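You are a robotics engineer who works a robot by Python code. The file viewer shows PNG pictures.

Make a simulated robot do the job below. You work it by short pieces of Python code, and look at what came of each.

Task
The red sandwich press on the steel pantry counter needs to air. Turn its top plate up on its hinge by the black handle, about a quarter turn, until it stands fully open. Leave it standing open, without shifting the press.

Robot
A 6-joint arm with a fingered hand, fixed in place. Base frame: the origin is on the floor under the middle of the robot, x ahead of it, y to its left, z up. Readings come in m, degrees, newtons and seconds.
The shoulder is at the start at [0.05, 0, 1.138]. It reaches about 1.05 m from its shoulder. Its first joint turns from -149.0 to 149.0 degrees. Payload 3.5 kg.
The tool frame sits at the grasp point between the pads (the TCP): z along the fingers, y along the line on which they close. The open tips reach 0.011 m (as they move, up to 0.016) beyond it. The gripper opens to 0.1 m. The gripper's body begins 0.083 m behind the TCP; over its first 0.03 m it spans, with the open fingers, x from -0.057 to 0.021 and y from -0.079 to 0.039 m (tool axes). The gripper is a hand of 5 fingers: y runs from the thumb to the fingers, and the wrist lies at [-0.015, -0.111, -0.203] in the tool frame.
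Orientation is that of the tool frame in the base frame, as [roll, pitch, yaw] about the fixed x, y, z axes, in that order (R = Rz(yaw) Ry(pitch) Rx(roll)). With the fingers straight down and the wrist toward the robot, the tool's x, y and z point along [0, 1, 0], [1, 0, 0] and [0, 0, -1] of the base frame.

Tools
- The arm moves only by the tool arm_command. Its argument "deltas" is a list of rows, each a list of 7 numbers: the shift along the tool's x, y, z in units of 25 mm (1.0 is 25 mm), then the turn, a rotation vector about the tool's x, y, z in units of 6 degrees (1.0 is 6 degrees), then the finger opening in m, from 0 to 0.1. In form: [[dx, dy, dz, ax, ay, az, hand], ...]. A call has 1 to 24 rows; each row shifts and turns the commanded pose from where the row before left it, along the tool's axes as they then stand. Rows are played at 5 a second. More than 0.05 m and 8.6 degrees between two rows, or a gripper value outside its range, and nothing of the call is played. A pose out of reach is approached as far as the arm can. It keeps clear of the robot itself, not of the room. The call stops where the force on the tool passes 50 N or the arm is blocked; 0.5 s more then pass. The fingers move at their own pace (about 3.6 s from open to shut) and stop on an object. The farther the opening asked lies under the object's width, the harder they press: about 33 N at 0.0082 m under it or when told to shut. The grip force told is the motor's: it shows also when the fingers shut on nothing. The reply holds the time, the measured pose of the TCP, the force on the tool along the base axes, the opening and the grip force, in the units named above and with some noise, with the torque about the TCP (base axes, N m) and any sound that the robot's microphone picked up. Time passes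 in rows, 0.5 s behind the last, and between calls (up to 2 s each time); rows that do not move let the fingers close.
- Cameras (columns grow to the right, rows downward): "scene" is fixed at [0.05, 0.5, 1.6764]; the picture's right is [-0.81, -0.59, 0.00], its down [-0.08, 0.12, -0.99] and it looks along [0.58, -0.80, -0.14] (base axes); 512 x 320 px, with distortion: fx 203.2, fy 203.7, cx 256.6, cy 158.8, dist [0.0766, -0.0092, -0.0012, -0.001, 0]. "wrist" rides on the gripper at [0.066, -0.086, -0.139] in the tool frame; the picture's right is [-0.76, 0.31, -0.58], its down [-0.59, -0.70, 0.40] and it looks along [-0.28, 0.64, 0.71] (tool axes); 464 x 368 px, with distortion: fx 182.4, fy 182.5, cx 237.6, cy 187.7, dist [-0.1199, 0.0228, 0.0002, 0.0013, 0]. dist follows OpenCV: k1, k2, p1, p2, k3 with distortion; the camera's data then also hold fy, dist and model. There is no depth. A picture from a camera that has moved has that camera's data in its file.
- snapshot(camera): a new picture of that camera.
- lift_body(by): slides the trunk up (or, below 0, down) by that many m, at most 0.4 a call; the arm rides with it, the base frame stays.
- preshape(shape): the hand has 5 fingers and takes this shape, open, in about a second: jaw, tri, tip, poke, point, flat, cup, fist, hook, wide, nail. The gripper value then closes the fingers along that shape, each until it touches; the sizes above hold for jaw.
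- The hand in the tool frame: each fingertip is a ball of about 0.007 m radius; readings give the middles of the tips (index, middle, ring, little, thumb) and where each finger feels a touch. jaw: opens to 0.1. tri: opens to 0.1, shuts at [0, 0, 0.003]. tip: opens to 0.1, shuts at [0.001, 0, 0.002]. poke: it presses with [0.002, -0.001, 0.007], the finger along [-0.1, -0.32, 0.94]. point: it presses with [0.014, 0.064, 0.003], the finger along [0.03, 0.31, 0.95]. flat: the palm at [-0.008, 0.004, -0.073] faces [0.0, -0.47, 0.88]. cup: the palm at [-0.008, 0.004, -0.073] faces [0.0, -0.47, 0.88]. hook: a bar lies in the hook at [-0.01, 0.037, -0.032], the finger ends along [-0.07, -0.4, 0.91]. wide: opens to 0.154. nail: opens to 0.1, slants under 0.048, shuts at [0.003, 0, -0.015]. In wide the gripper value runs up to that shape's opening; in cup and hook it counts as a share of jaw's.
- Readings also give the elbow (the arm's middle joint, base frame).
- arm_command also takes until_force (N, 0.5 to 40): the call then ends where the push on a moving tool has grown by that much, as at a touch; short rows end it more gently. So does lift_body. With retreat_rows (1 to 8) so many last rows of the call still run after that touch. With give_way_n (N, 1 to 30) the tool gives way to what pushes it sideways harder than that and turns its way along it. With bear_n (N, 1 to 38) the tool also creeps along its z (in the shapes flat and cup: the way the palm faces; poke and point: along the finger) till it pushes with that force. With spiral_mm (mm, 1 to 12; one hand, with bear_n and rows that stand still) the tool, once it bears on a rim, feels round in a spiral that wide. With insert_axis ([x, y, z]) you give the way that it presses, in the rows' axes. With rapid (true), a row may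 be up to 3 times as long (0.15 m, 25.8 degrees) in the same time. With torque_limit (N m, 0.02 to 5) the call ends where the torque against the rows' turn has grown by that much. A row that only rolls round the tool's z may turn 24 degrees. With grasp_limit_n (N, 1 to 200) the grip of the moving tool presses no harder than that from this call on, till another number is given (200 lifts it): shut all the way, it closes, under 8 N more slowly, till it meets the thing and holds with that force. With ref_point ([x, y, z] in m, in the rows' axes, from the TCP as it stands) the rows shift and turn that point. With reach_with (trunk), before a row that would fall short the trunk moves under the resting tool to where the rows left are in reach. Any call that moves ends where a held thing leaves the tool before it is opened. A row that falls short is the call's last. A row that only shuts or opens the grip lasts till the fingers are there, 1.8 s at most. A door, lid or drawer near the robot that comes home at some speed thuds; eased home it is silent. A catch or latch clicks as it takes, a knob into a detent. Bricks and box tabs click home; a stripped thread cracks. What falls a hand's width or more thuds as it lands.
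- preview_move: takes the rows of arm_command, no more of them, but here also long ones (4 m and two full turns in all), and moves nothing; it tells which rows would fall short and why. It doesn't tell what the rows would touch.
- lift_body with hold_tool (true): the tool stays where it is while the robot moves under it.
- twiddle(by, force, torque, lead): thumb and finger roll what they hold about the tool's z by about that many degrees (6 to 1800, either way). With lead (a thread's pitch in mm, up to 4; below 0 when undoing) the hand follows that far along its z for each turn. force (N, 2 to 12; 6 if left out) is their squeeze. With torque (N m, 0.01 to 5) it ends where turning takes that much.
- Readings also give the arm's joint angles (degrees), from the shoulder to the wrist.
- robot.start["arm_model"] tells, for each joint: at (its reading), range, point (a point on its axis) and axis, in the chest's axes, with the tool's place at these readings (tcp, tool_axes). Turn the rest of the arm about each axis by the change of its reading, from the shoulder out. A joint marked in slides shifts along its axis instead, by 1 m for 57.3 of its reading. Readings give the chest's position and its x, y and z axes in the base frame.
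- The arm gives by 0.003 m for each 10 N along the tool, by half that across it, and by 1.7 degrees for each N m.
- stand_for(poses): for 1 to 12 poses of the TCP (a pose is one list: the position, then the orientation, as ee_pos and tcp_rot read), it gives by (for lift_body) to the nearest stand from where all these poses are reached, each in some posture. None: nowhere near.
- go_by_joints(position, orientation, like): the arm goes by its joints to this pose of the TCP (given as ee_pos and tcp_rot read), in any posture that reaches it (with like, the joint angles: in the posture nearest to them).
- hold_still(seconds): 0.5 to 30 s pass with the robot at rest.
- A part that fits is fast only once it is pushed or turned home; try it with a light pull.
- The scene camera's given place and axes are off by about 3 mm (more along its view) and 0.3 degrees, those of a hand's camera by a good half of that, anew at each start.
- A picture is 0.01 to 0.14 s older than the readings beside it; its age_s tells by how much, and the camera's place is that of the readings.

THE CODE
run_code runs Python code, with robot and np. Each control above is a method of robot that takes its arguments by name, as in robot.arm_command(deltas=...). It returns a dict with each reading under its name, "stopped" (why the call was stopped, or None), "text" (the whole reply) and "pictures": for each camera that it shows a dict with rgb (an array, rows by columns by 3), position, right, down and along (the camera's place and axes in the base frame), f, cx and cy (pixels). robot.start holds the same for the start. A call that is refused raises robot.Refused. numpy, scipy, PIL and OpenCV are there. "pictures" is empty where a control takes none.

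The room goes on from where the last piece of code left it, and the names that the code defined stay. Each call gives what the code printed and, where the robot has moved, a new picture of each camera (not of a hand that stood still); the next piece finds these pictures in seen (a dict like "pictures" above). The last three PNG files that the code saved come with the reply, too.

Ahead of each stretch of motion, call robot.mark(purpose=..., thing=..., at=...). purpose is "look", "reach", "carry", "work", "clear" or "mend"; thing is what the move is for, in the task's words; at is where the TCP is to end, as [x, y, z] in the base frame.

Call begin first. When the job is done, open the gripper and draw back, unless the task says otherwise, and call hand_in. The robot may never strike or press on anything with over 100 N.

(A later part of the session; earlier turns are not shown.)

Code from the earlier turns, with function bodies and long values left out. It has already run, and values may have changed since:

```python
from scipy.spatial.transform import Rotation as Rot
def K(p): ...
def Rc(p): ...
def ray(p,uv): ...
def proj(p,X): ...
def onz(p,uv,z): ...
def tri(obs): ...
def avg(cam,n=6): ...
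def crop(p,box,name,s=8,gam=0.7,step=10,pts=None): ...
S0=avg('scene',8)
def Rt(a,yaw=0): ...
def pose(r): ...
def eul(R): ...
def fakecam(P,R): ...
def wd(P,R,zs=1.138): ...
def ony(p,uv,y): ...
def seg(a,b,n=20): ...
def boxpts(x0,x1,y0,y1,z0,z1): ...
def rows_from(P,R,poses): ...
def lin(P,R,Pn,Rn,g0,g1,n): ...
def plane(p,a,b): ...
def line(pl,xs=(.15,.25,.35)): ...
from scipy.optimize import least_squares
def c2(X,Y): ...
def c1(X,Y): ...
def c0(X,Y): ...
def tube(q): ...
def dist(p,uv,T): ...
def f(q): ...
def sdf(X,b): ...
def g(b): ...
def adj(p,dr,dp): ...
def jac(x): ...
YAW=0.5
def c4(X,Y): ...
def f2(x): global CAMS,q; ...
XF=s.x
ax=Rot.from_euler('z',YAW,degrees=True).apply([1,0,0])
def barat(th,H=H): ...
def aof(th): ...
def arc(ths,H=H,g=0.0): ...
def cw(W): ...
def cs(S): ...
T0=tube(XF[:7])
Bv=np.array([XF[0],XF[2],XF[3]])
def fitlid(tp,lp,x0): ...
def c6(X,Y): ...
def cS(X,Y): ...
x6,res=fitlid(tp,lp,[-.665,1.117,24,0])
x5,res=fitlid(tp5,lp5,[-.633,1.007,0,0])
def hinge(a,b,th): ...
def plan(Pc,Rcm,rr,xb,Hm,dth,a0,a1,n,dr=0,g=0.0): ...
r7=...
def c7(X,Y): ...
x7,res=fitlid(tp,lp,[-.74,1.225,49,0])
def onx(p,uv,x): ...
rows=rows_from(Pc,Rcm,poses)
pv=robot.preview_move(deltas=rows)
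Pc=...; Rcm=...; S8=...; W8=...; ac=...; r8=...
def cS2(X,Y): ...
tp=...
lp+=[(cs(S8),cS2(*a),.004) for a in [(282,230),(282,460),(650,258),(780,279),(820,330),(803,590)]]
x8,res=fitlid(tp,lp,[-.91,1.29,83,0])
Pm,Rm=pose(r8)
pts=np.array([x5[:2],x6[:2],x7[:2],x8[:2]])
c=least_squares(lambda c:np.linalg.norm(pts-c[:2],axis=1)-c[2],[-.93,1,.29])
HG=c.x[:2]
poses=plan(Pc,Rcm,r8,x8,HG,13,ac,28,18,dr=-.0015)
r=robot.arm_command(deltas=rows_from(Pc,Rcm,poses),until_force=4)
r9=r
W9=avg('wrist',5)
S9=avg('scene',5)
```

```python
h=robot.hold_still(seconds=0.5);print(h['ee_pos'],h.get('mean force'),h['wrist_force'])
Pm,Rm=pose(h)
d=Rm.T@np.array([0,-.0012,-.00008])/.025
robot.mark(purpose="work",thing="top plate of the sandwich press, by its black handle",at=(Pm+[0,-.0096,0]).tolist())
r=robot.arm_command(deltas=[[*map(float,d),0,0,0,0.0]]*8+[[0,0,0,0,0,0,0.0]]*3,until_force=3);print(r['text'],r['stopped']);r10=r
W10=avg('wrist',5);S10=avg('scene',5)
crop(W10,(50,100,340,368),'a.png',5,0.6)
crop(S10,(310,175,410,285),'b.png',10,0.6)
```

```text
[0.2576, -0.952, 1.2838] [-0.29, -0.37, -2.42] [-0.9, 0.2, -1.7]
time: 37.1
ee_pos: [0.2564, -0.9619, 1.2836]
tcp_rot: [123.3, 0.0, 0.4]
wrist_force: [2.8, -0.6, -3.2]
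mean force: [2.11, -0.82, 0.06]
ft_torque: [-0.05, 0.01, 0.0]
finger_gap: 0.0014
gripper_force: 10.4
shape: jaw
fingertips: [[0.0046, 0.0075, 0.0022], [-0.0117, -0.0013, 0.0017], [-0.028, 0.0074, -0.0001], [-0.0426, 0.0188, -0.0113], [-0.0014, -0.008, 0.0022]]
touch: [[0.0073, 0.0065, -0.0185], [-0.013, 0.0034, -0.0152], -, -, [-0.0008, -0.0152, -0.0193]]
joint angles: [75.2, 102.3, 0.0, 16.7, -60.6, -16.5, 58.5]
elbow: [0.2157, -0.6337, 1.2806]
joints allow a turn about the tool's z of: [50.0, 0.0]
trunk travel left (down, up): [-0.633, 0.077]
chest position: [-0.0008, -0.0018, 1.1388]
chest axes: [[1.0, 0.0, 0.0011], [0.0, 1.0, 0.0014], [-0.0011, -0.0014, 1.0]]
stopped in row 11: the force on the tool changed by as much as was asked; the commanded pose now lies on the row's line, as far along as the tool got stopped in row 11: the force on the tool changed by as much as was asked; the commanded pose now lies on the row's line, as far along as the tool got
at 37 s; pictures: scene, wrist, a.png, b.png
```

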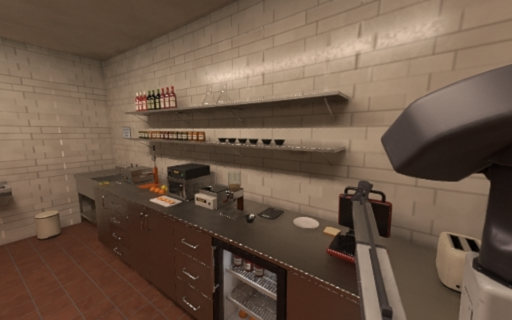

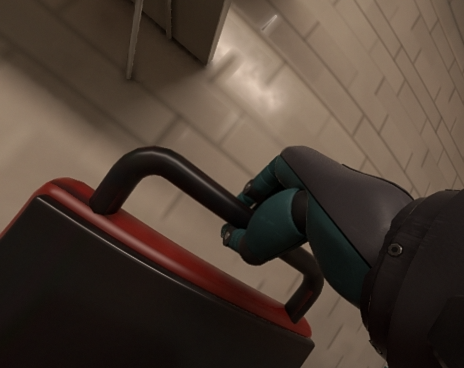

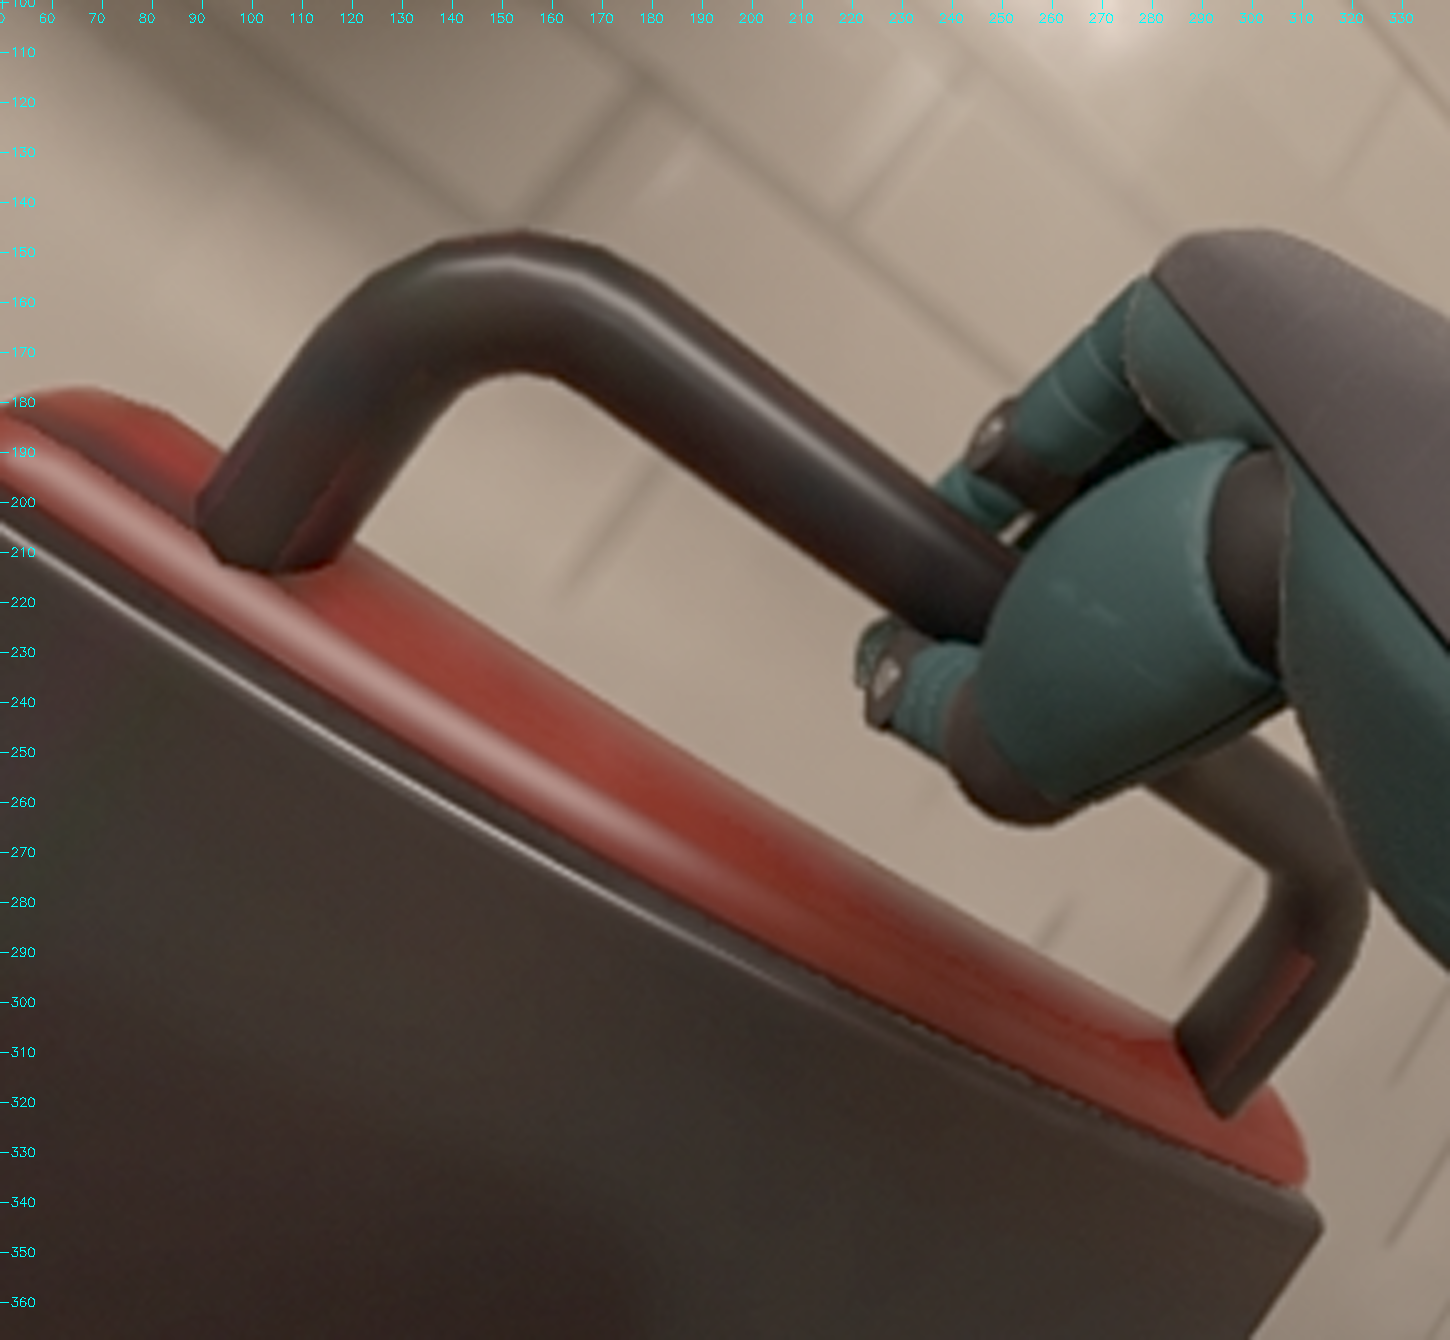

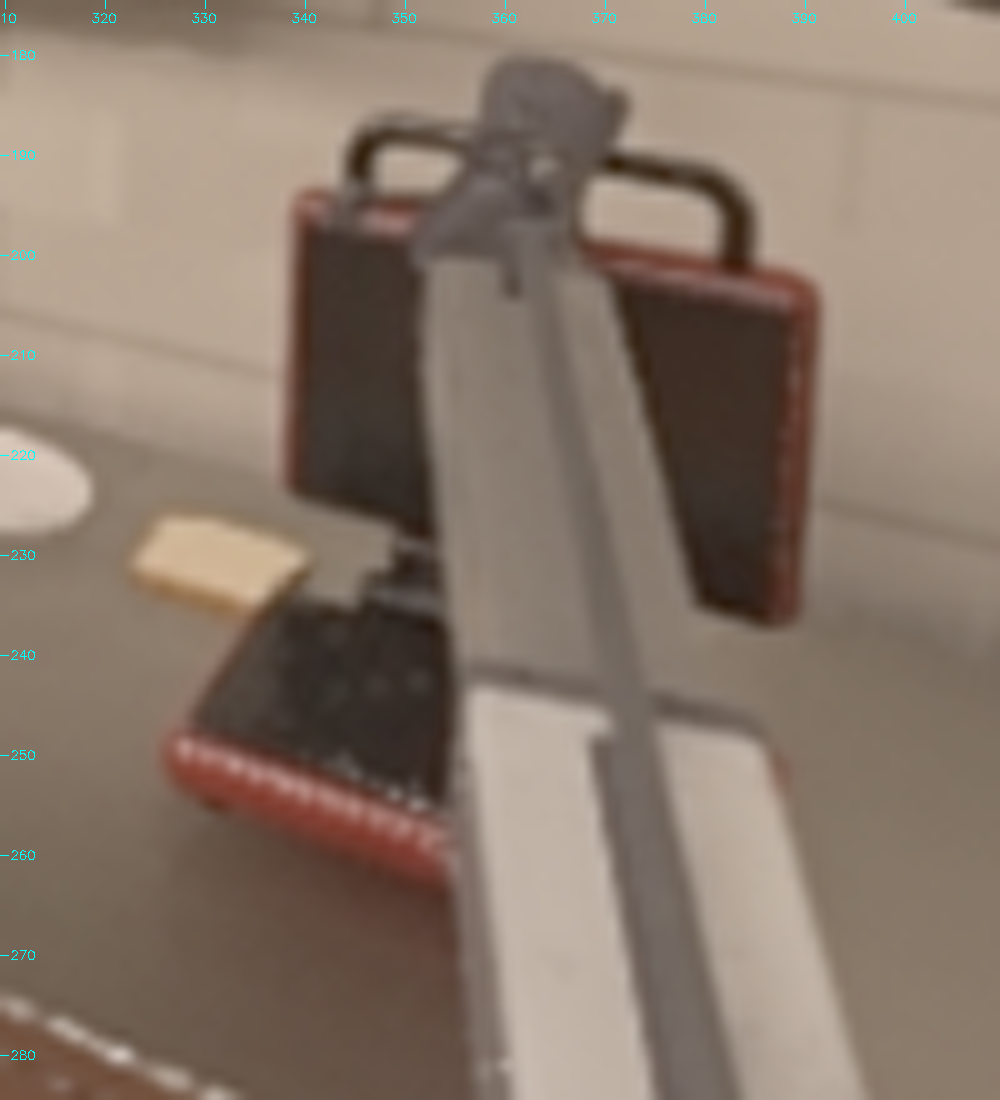

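```python
Pm,Rm=pose(r10);ac=33.2;Rcm=Rt(ac,YAW);Pc=Pm.copy()
bt=np.array([0,-.001,-.0205]);xb=(Pm+Rm@bt)[1:]
def lidang(xb): return np.degrees(np.arctan2(xb[1]-HG[1],xb[0]-HG[0])-np.arctan2(x5[1]-HG[1],x5[0]-HG[0]))
print(xb,lidang(xb),np.linalg.norm(xb-HG))
poses=plan(Pc,Rcm,r10,xb,HG,8,ac,29,14);poses+=[poses[-1]]*3
rows=rows_from(Pc,Rcm,poses)
pv=robot.preview_move(deltas=rows);print(pv['text'])
if 'every row' in pv['text']:
    robot.mark(purpose="work",thing="top plate of the sandwich press, by its black handle",at=poses[-1][0].tolist())
    r=robot.arm_command(deltas=rows,until_force=7);print(r['text'],r['stopped']);r11=r
    print(poses[-1][0]);Pm,Rm=pose(r);print(lidang((Pm+Rm@bt)[1:]))
    W11=avg('wrist',5);S11=avg('scene',5)
    crop(W11,(50,100,340,368),'a.png',5,0.6)
    crop(S11,(310,175,410,285),'b.png',10,0.6)
```

```text
[-0.94421736  1.29401916] 90.61919634309365 0.29690974735905296
every row is in reach
fingertips at the last pose, as now bent (base frame): [[0.263, -1.007, 1.286], [0.246, -1.003, 1.278], [0.23, -1.006, 1.288], [0.216, -1.001, 1.303], [0.257, -0.999, 1.272]]
time: 40.9
ee_pos: [0.2578, -1.0039, 1.28]
tcp_rot: [119.4, -0.2, 0.4]
wrist_force: [0.7, -0.5, -2.1]
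mean force: [0.01, -0.91, -1.88]
ft_torque: [0.0, -0.01, 0.01]
finger_gap: 0.0
gripper_force: 10.1
shape: jaw
fingertips: [[0.0059, 0.0057, 0.0017], [-0.0112, -0.0028, 0.0019], [-0.028, 0.0074, -0.0001], [-0.0426, 0.0188, -0.0113], [-0.0014, -0.008, 0.0022]]
touch: [[0.0072, 0.0068, -0.021], [-0.012, 0.0039, -0.0174], -, -, [-0.0005, -0.0141, -0.0197]]
joint angles: [76.0, 100.4, 0.0, 18.8, -80.4, -13.8, 78.2]
elbow: [0.2185, -0.675, 1.2644]
joints allow a turn about the tool's z of: [10.0, 0.0]
trunk travel left (down, up): [-0.633, 0.077]
chest position: [-0.001, -0.0019, 1.1389]
chest axes: [[1.0, 0.0, 0.0013], [0.0, 1.0, 0.0015], [-0.0013, -0.0015, 1.0]] None
[ 0.2567653  -1.00375957  1.28013896]
98.65618216750983
at 41 s; pictures: scene, wrist, a.png, b.png
```

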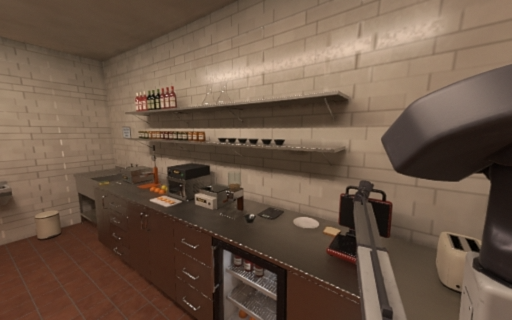

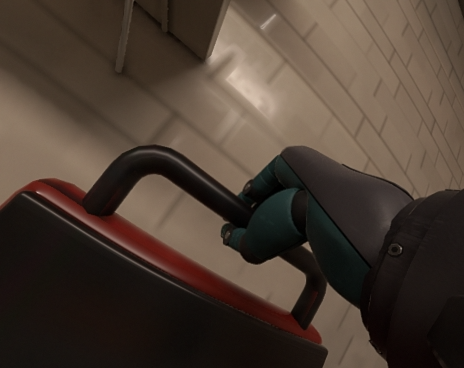

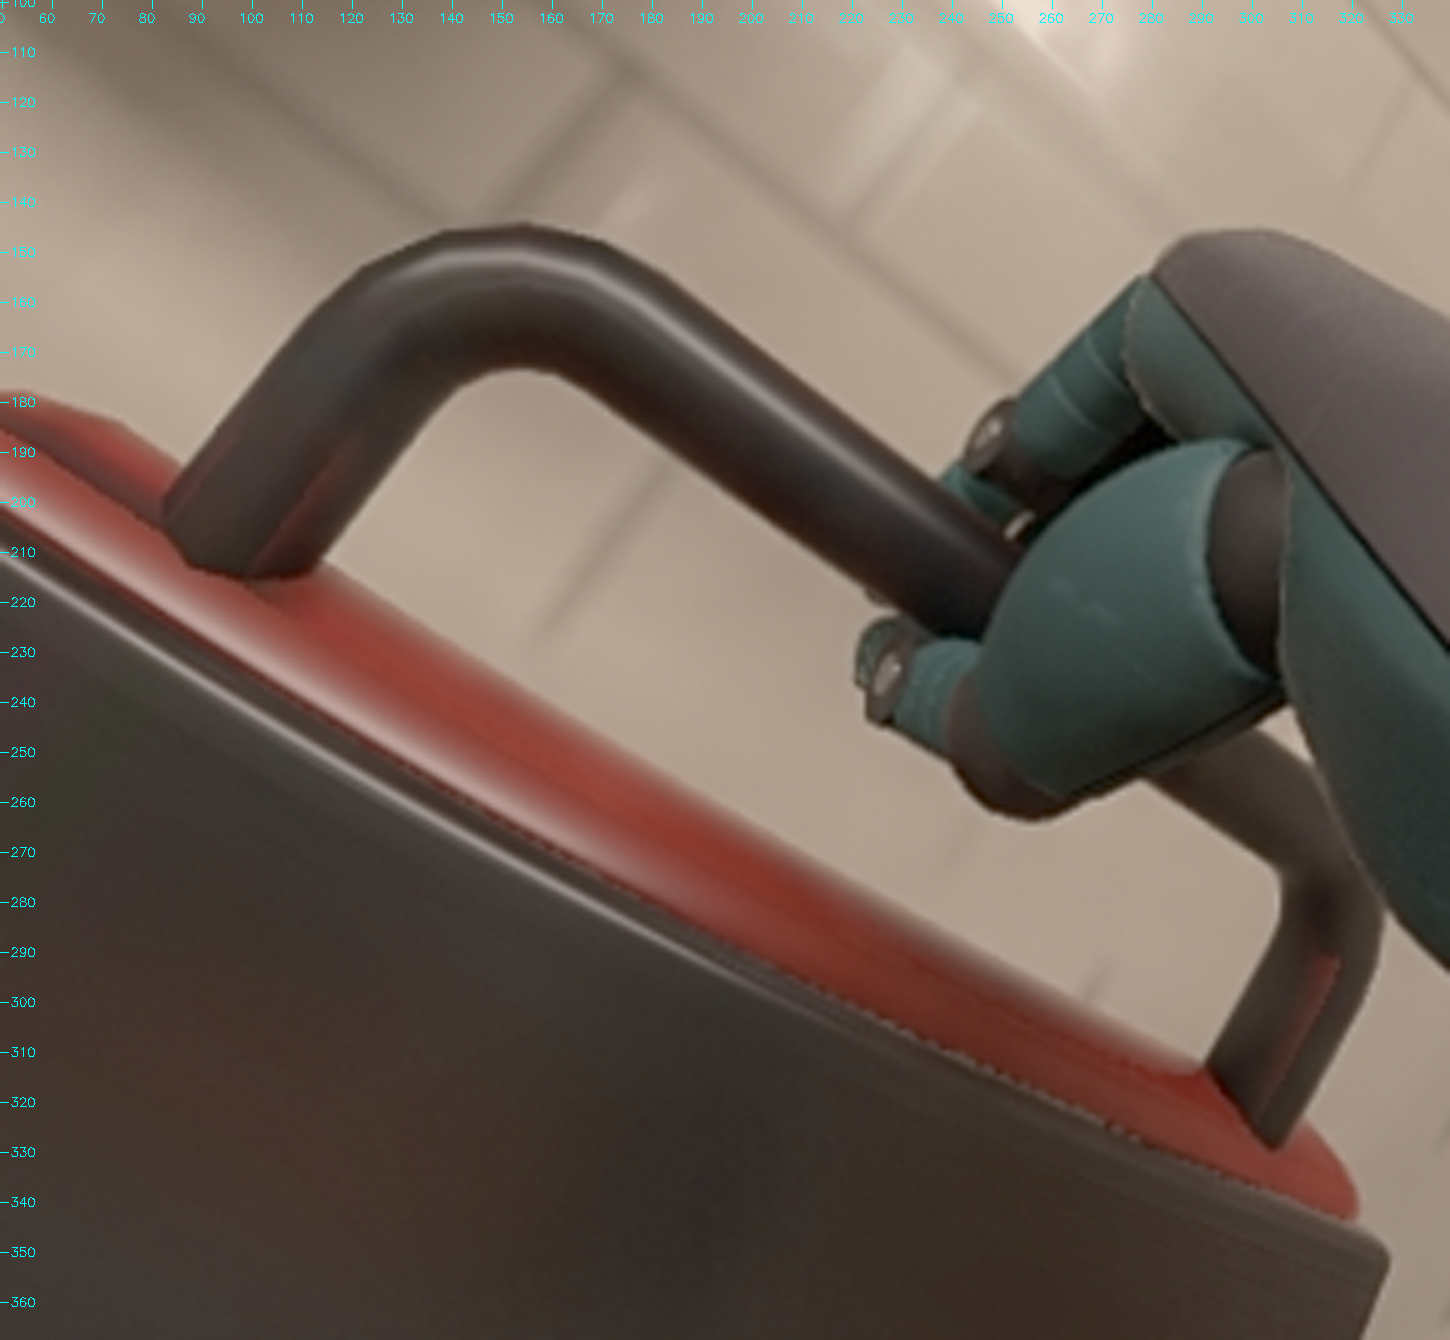

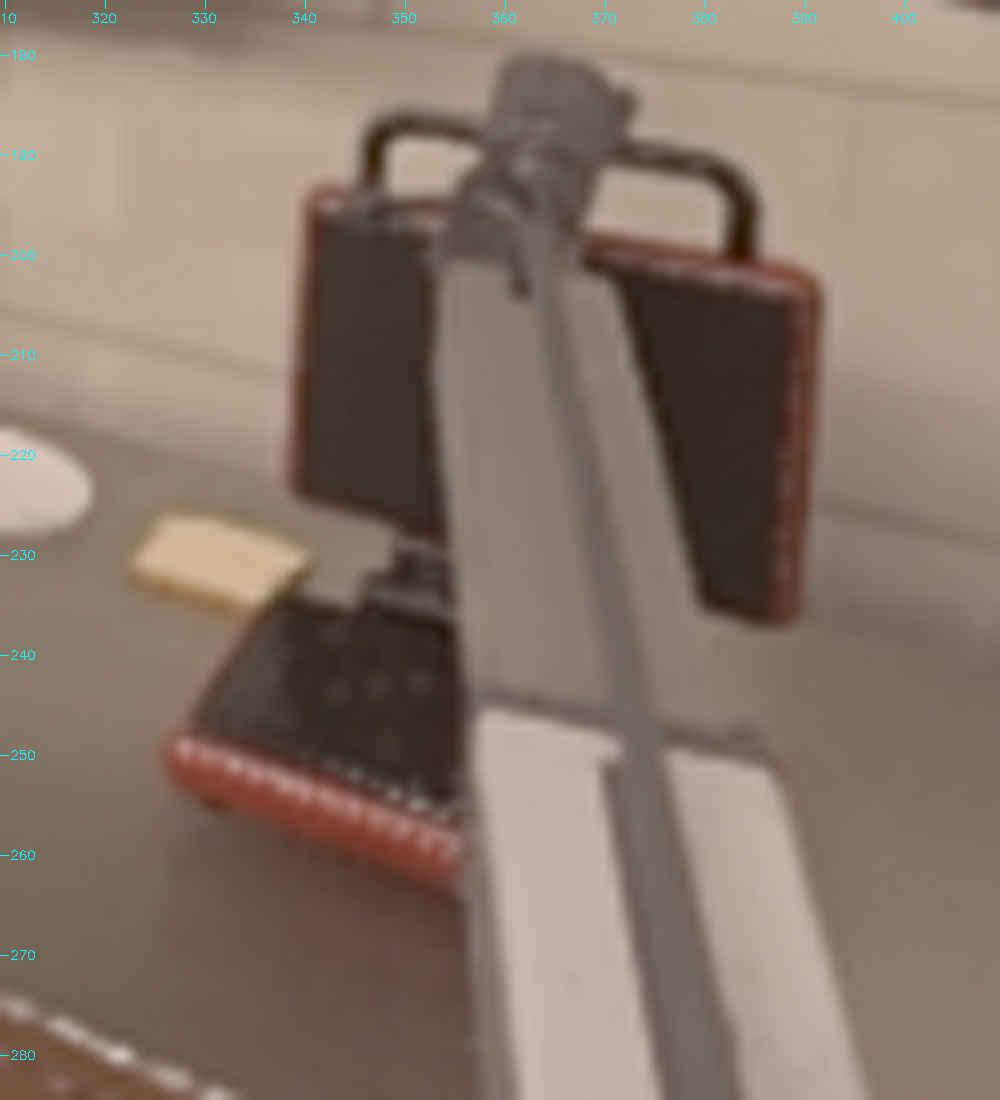

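```python
Pc,Rcm,_=poses[-1];ac=29
robot.mark(purpose="work",thing="top plate of the sandwich press, by its black handle",at=Pc.tolist())
r=robot.lift_body(by=0.072,hold_tool=True);print(r['text']);r12=r
Pm,Rm=pose(r);bt=np.array([0,-.001,-.0215]);xb=(Pm+Rm@bt)[1:];print(lidang(xb),np.linalg.norm(xb-HG))
for dth,a1 in((2,29),(2.4,29),(2.8,29),(2.4,27),(2.8,26)):
    ps=plan(Pc,Rcm,r,xb,HG,dth,ac,a1,6);print(dth,a1,wd(ps[-1][0],ps[-1][1],1.21),robot.preview_move(deltas=rows_from(Pc,Rcm,ps))['text'][:150])
```

```text
time: 42.5
ee_pos: [0.2571, -1.0034, 1.2797]
tcp_rot: [119.3, -0.1, 0.3]
wrist_force: [0.8, -0.7, -2.5]
ft_torque: [0.0, -0.01, -0.01]
finger_gap: 0.0
gripper_force: 9.3
shape: jaw
fingertips: [[0.0059, 0.0057, 0.0017], [-0.0124, -0.0028, 0.0019], [-0.028, 0.0074, -0.0001], [-0.0426, 0.0188, -0.0113], [-0.0014, -0.008, 0.0022]]
touch: [[0.0064, 0.0063, -0.0207], [-0.0129, 0.0046, -0.018], -, -, [-0.0012, -0.0145, -0.0203]]
joint angles: [76.0, 95.5, 0.0, 18.2, -100.6, -13.8, 99.0]
elbow: [0.2177, -0.673, 1.2713]
trunk travel left (down, up): [-0.705, 0.005]
chest position: [-0.0003, -0.0016, 1.2079]
chest axes: [[1.0, 0.0, 0.0013], [0.0, 1.0, 0.0014], [-0.0013, -0.0014, 1.0]]
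98.3871680236847 0.29680311072444865
2 29 0.8083719282304015 every row is in reach
fingertips at the last pose, as now bent (base frame): [[0.263, -1.017, 1.283], [0.245, -1.013, 1.275], [0.229, -1.017, 1.285], 
2.4 29 0.8102954785871481 every row is in reach
fingertips at the last pose, as now bent (base frame): [[0.263, -1.019, 1.282], [0.245, -1.015, 1.274], [0.229, -1.019, 1.285], 
2.8 29 0.8122154589800329 every row is in reach
fingertips at the last pose, as now bent (base frame): [[0.263, -1.021, 1.282], [0.245, -1.017, 1.274], [0.229, -1.021, 1.285], 
2.4 27 0.8101066654600231 every row is in reach
fingertips at the last pose, as now bent (base frame): [[0.263, -1.02, 1.283], [0.245, -1.016, 1.275], [0.229, -1.019, 1.286], [
2.8 26 0.812060683083005 every row is in reach
fingertips at the last pose, as now bent (base frame): [[0.263, -1.021, 1.283], [0.245, -1.018, 1.275], [0.229, -1.021, 1.286],
at 43 s; pictures: scene, wrist
```

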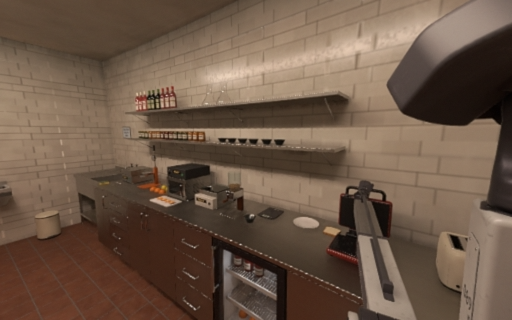

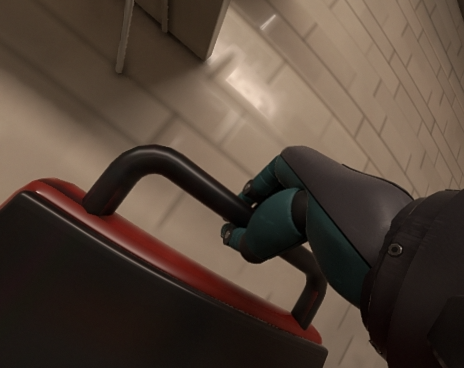

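```python
poses=plan(Pc,Rcm,r12,xb,HG,2.7,ac,27,7);poses+=[poses[-1]]*3
robot.mark(purpose="work",thing="top plate of the sandwich press, by its black handle",at=poses[-1][0].tolist())
r=robot.arm_command(deltas=rows_from(Pc,Rcm,poses),until_force=6);print(r['text'],r['stopped']);r13=r
print(poses[-1][0]);Pm,Rm=pose(r);print(lidang((Pm+Rm@bt)[1:]))
W13=avg('wrist',5);S13=avg('scene',5)
crop(W13,(50,100,340,368),'a.png',5,0.6)
crop(S13,(310,175,410,285),'b.png',10,0.6)
```

```text
time: 44.7
ee_pos: [0.2576, -1.0178, 1.2775]
tcp_rot: [117.3, 0.1, 0.3]
wrist_force: [0.8, -0.3, -2.2]
mean force: [1.3, -0.44, -1.68]
ft_torque: [0.03, 0.0, -0.05]
finger_gap: 0.0
gripper_force: 10.3
shape: jaw
fingertips: [[0.0055, 0.0047, 0.0021], [-0.0112, -0.0045, 0.0022], [-0.028, 0.0074, -0.0001], [-0.0426, 0.0188, -0.0113], [0.0001, -0.0077, 0.0019]]
touch: [[0.0074, 0.0059, -0.0224], [-0.0126, 0.0037, -0.0178], -, -, [0.0006, -0.0141, -0.0211]]
joint angles: [76.2, 94.7, 0.0, 18.9, -111.6, -14.3, 109.7]
elbow: [0.2191, -0.6861, 1.2649]
joints allow a turn about the tool's z of: [10.0, -10.0]
trunk travel left (down, up): [-0.705, 0.005]
chest position: [-0.0003, -0.0017, 1.2079]
chest axes: [[1.0, 0.0, 0.0013], [0.0, 1.0, 0.0015], [-0.0013, -0.0015, 1.0]] None
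[ 0.25688762 -1.01777625  1.27796833]
101.1603760847006
at 45 s; pictures: scene, wrist, a.png, b.png
```

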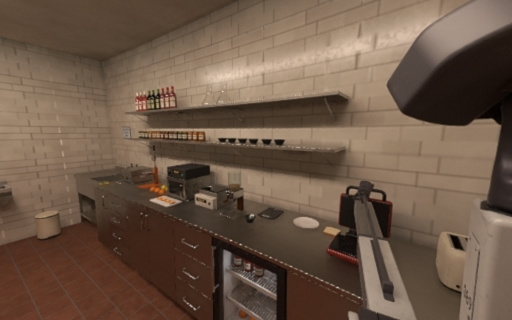

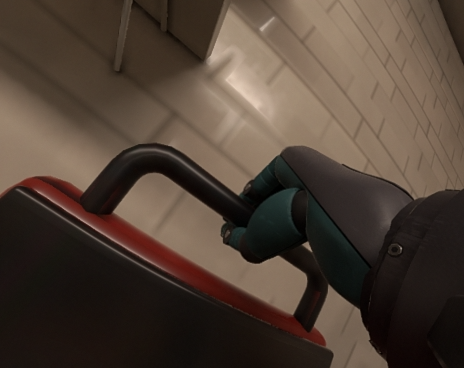

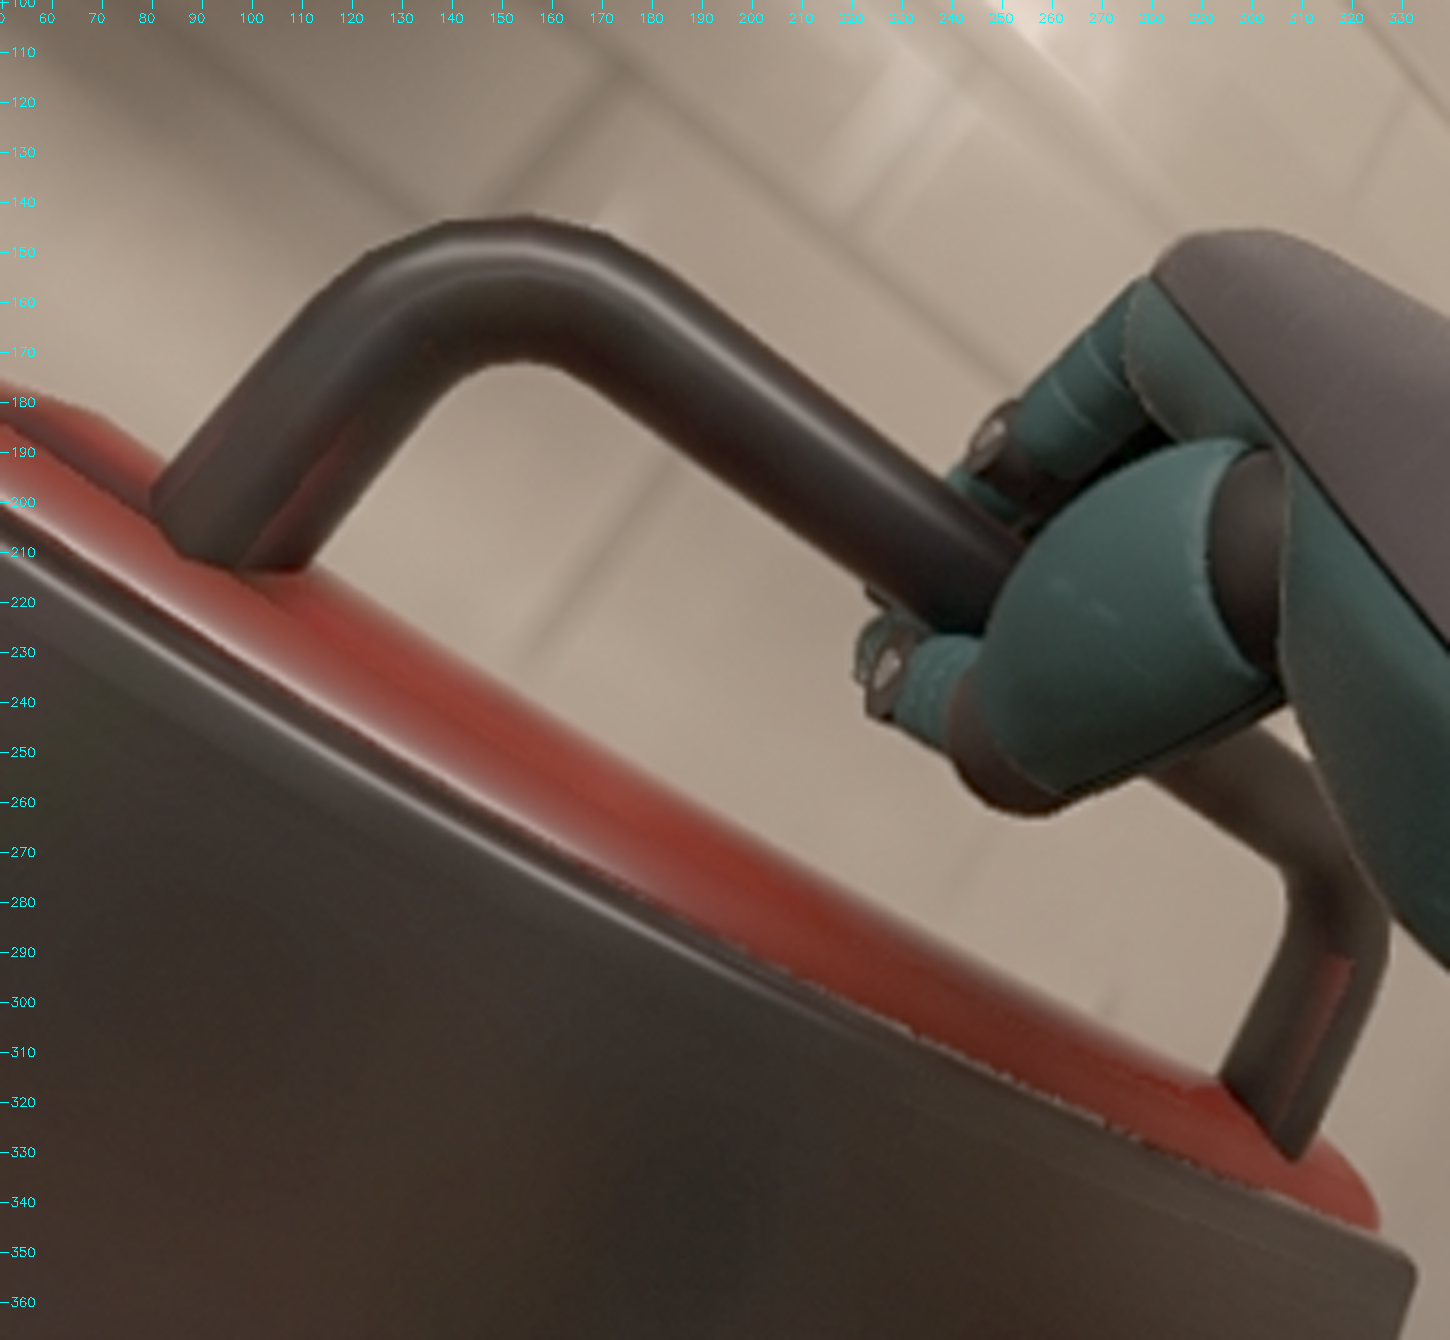

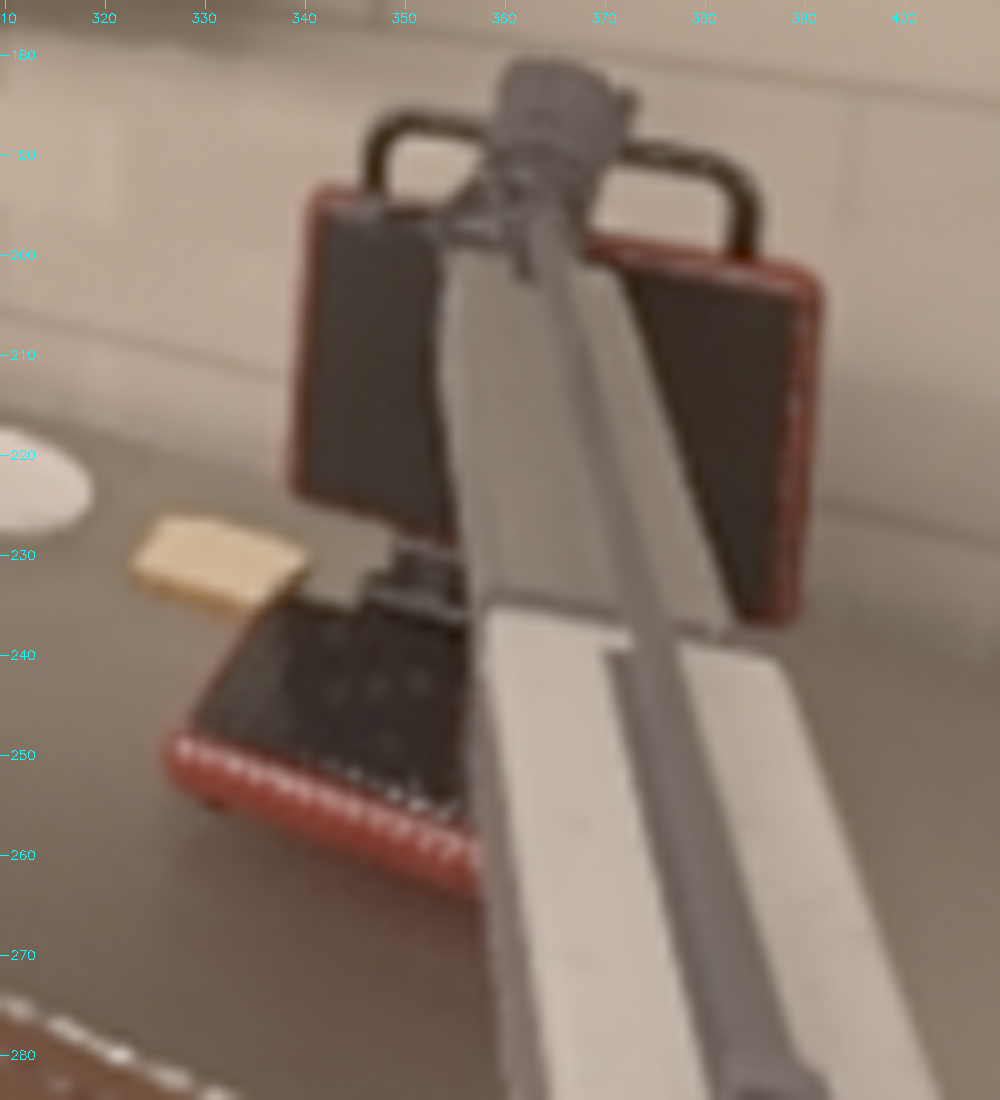

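```python
Pc,Rcm,_=poses[-1];ac=27
robot.mark(purpose="work",thing="top plate of the sandwich press, by its black handle",at=Pc.tolist())
r=robot.arm_command(deltas=[[0,0,0,0,0,0,g] for g in(.006,.012,.016,.02,.024,.024,.024)]);print(r['text'],r['stopped']);r14=r
W14=avg('wrist',5);S14=avg('scene',5)
crop(W14,(50,100,340,368),'a.png',5,0.6)
crop(S14,(310,175,410,285),'b.png',10,0.6)
```

```text
time: 48.2
ee_pos: [0.2576, -1.0154, 1.2786]
tcp_rot: [117.3, 0.1, 0.3]
wrist_force: [0.3, 1.3, -0.3]
mean force: [-0.07, -0.38, -0.15]
ft_torque: [0.04, 0.01, -0.01]
finger_gap: 0.0256
gripper_force: 0.1
shape: jaw
fingertips: [[0.0057, 0.0193, 0.0036], [-0.0114, 0.019, 0.0022], [-0.0287, 0.0206, -0.0003], [-0.0419, 0.0211, -0.011], [-0.0014, -0.0205, 0.0025]]
joint angles: [76.2, 94.7, 0.0, 18.9, -111.7, -14.3, 109.9]
elbow: [0.2189, -0.6846, 1.265]
joints allow a turn about the tool's z of: [10.0, -10.0]
trunk travel left (down, up): [-0.703, 0.007]
chest position: [-0.0005, -0.0013, 1.2079]
chest axes: [[1.0, 0.0, 0.0015], [0.0, 1.0, 0.0012], [-0.0015, -0.0012, 1.0]] None
at 48 s; pictures: scene, wrist, a.png, b.png
```

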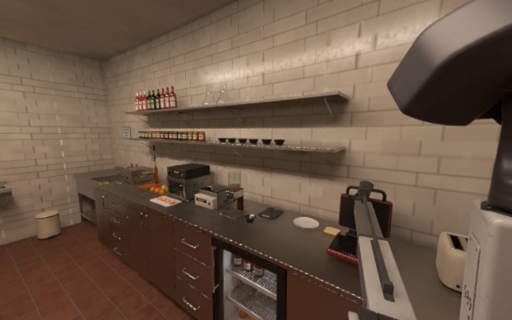

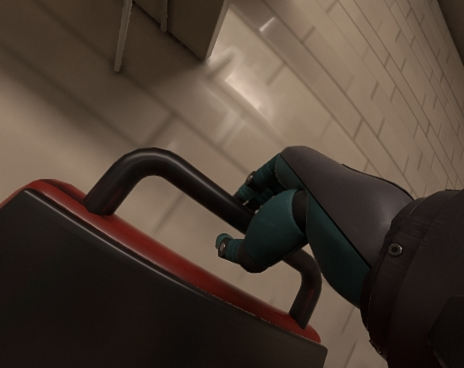

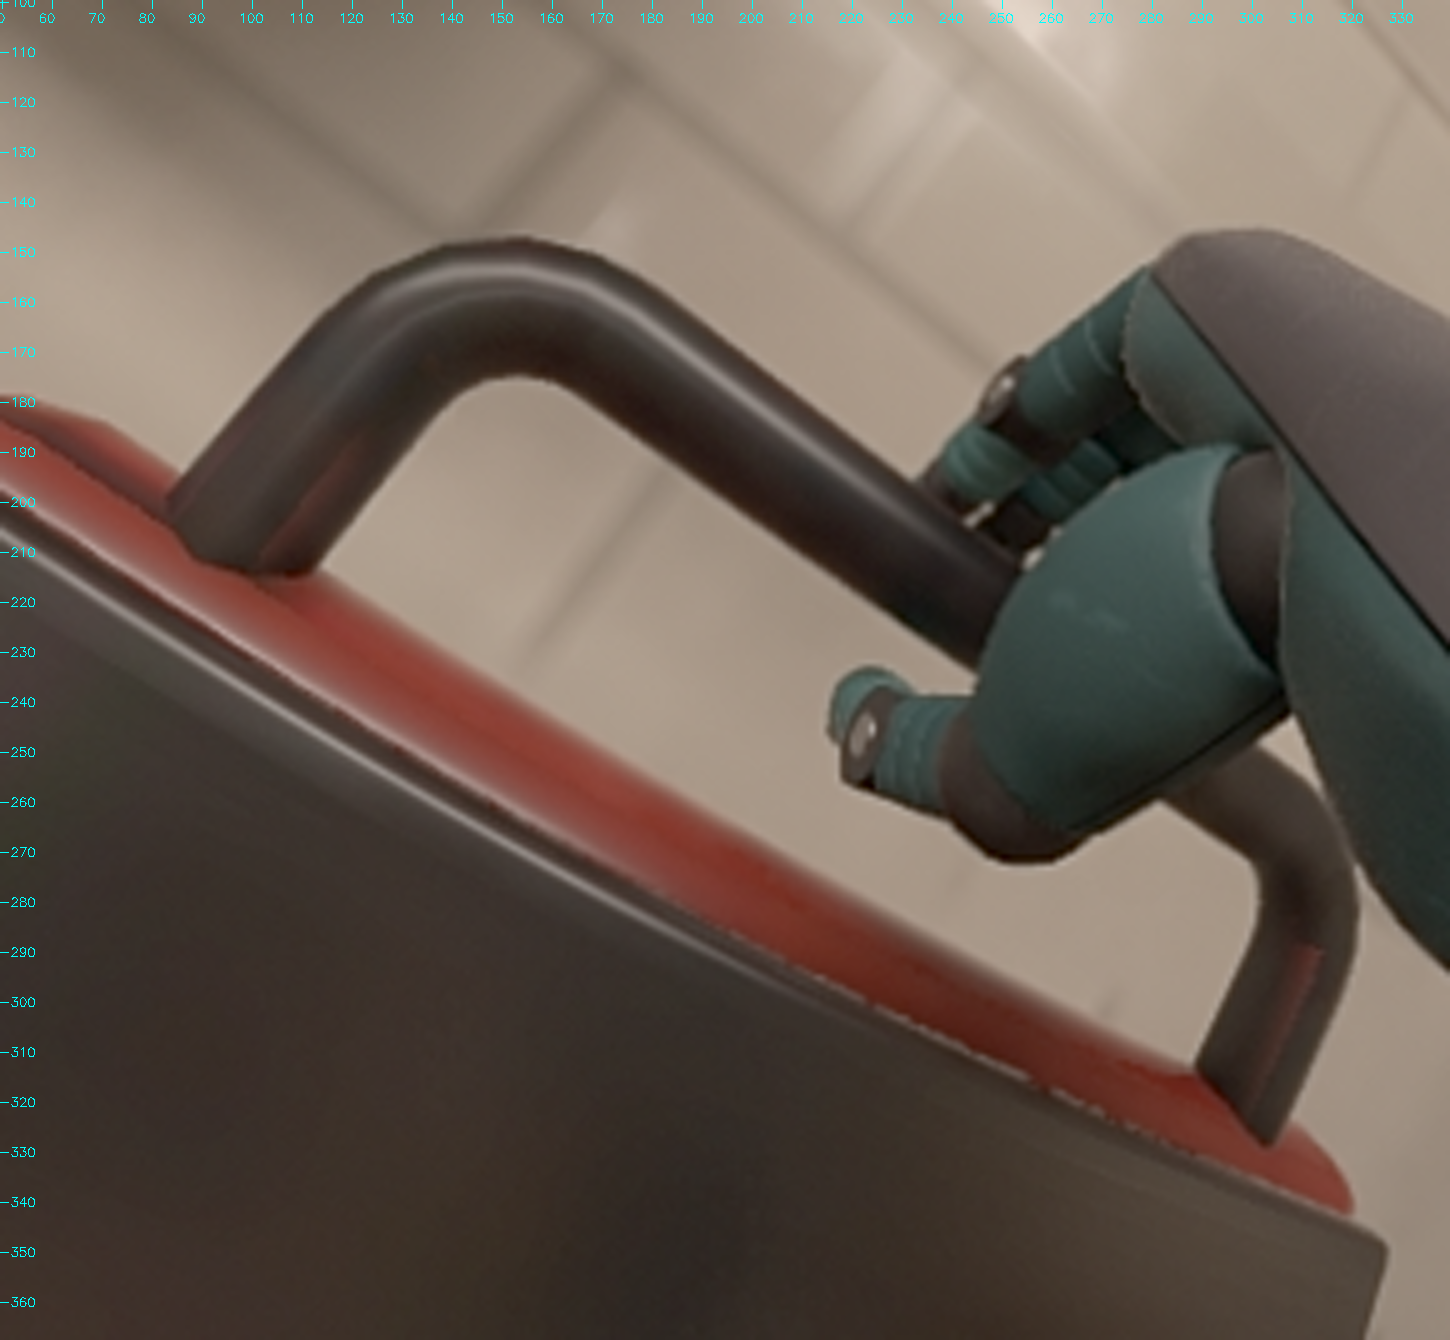

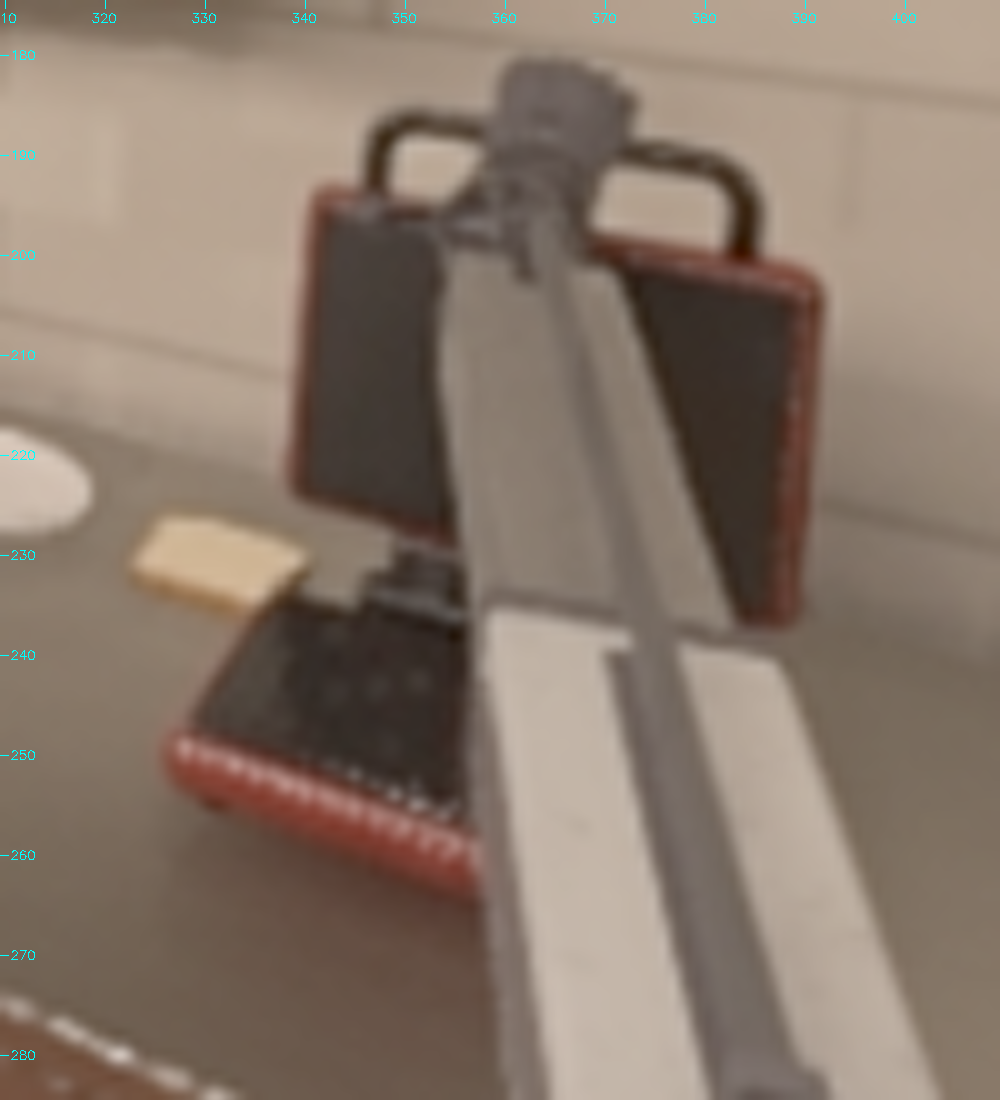

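```python
from scipy.ndimage import map_coordinates
def barfit(W,xb0,th):
    p=cw(W);G=W['rgb'].mean(2);obs=[]
    for x in list(np.linspace(.268,.315,12))+list(np.linspace(.174,.188,5)):
        X=np.array([x,xb0[0]+(x-.247)*XF[4],xb0[1]]);n=np.cross(X-p['position'],ax);n/=np.linalg.norm(n)
        for sg in(1,-1):
            ss=np.linspace(.0055,.0155,60);uv=proj(p,X+np.outer(ss*sg,n));v=map_coordinates(G,uv[:,::-1].T,order=3)
            d=np.gradient(v);i=d.argmax()
            if v[-1]-v[0]>25 and 3<i<56: obs.append(tuple(uv[i]))
    def f(x):
        X=np.array([.247,x[0],x[1]]);a=np.array([1,XF[4],0]);o=[]
        for uv in obs:
            n=np.cross(ray(p,uv),a);n/=np.linalg.norm(n);o.append(abs((X-p['position'])@n)-XF[5])
        return np.array(o)*1000
    s=least_squares(f,xb0);return s.x,len(obs),s.fun.std()
h=robot.hold_still(seconds=1.0);print(h['ee_pos'],h['mean force'],h.get('touch'))
W15=avg('wrist',5)
for nm,W,rr,bz in(('9',W9,r9,-.02),('10',W10,r10,-.02),('11',W11,r11,-.022),('13',W13,r13,-.023),('14',W14,r14,-.017),('15',W15,h,-.017)):
    Pm,Rm=pose(rr);x,n,sd=barfit(W,(Pm+Rm@[0,-.001,bz])[1:],100)
    print(nm,x.round(4),n,round(sd,2),round(lidang(x),2),round(np.linalg.norm(x-HG),4),(Rm.T@(np.r_[Pm[0],x]-Pm)).round(4),W['position'])
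for nm,W,u in(('8',W8,(1284,1203)),('9',W9,(1319,1222)),('10',W10,(1324,1229)),('11',W11,(1391,1262)),('13',W13,(1418,1276)),('14',W14,(1388,1250))):
    X=onx(cw(W),c7(*u),.1076);print(nm,X.round(4),np.degrees(np.arctan2(X[2]-HG[1],X[1]-HG[0])).round(2),np.linalg.norm(X[1:]-HG).round(4))
```

```text
[0.2576, -1.0155, 1.2786] [-0.14, 0.1, -0.15] None
9 [-0.9298  1.2943] 29 0.14 87.83 0.2969 [ 0.0002 -0.0034 -0.024 ] [ 0.3222 -0.7887  1.2889]
10 [-0.9394  1.2942] 27 0.07 89.68 0.2969 [ 0.0002 -0.0035 -0.0246] [ 0.3214 -0.7989  1.2888]
11 [-0.9791  1.2894] 29 0.21 97.43 0.296 [ 0.0002 -0.004  -0.0262] [ 0.3214 -0.8411  1.2739]
13 [-0.9916  1.288 ] 30 0.25 99.84 0.2969 [ 0.0001 -0.0027 -0.0281] [ 0.3225 -0.8549  1.267 ]
14 [-0.9985  1.2861] 25 0.06 101.22 0.2966 [ 0.0001 -0.0011 -0.0185] [ 0.3212 -0.8527  1.2663]
15 [-0.9983  1.2861] 25 0.09 101.18 0.2965 [ 0.0001 -0.0012 -0.0188] [ 0.3212 -0.8528  1.2663]
8 [ 0.1076 -0.9079  1.224 ] 84.27 0.2277
9 [ 0.1076 -0.923   1.2269] 88.11 0.2296
10 [ 0.1076 -0.9297  1.2267] 89.79 0.2293
11 [ 0.1076 -0.9601  1.2252] 97.39 0.2296
13 [ 0.1076 -0.9708  1.2242] 100.05 0.2303
14 [ 0.1076 -0.9752  1.2237] 101.16 0.2306
at 49 s; pictures: scene, wrist
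```

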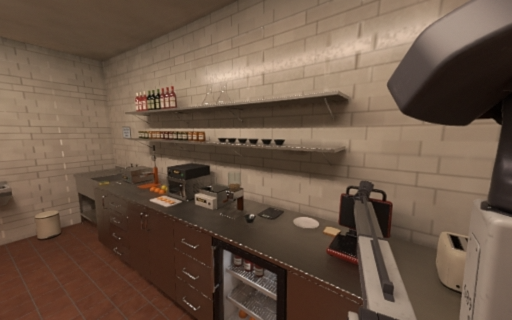

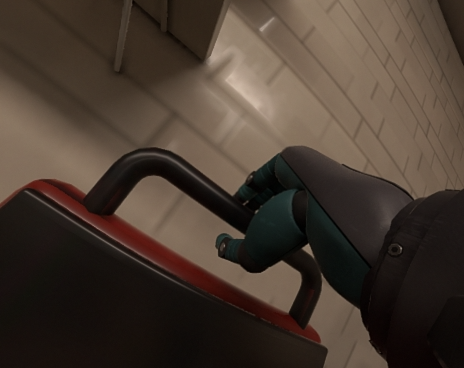

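```python
Pm,Rm=pose(h);Pc=Pm.copy();zt=Rcm[:,2]
poses=[(Pc,Rcm,.042),(Pc-zt*.006,Rcm,.042),(Pc-zt*.02,Rcm,.042),(Pc-zt*.04,Rcm,.042),(Pc-zt*.065,Rcm,.05)]
for d,g in((.095,.07),(.125,.1),(.155,.1),(.18,.1),(.198,.1),(.208,.1)): poses.append((Pc-zt*d,Rcm,g))
rows=rows_from(Pc,Rcm,poses)
pv=robot.preview_move(deltas=rows);print(pv['text'])
if 'every row' in pv['text']:
    robot.mark(purpose="clear",thing="black handle of the sandwich press",at=poses[-1][0].tolist())
    r=robot.arm_command(deltas=rows);print(r['text'],r['stopped'])
    W16=avg('wrist',5);S16=avg('scene',6)
    Hh=np.r_[.247,HG];Topen=Rot.from_rotvec(ax*np.radians(101.2)).apply(T0+[0,x5[0]-Bv[1],x5[1]-Bv[2]]-Hh)+Hh
    crop(W16,(90,140,340,368),'a.png',5,0.6,pts=proj(cw(W16),Topen[::12]))
    crop(S16,(310,175,410,285),'b.png',9,0.6);crop(S0,(310,175,410,285),'c.png',9,0.6)
```

```text
every row is in reach
fingertips at the last pose, as now bent (base frame): [[0.262, -0.843, 1.388], [0.245, -0.842, 1.388], [0.228, -0.84, 1.39], [0.214, -0.831, 1.396], [0.255, -0.825, 1.353]]
time: 52.4
ee_pos: [0.255, -0.8317, 1.3737]
tcp_rot: [117.3, 0.1, 0.3]
wrist_force: [0.1, -0.1, 0.1]
ft_torque: [0.0, 0.0, -0.01]
finger_gap: 0.1
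gripper_force: 0.1
shape: jaw
fingertips: [[0.0066, 0.0557, 0.0], [-0.011, 0.0571, 0.0041], [-0.0284, 0.0583, -0.0007], [-0.0426, 0.0529, -0.02], [-0.0006, -0.0575, 0.0027]]
joint angles: [72.2, 104.4, 0.0, 9.7, -76.7, -17.6, 72.8]
elbow: [0.209, -0.5097, 1.3419]
joints allow a turn about the tool's z of: [140.0, 0.0]
trunk travel left (down, up): [-0.703, 0.007]
chest position: [-0.002, -0.0019, 1.2078]
chest axes: [[1.0, 0.0, 0.0015], [0.0, 1.0, 0.0008], [-0.0015, -0.0008, 1.0]] None
at 52 s; pictures: scene, wrist, a.png, b.png, c.png
```

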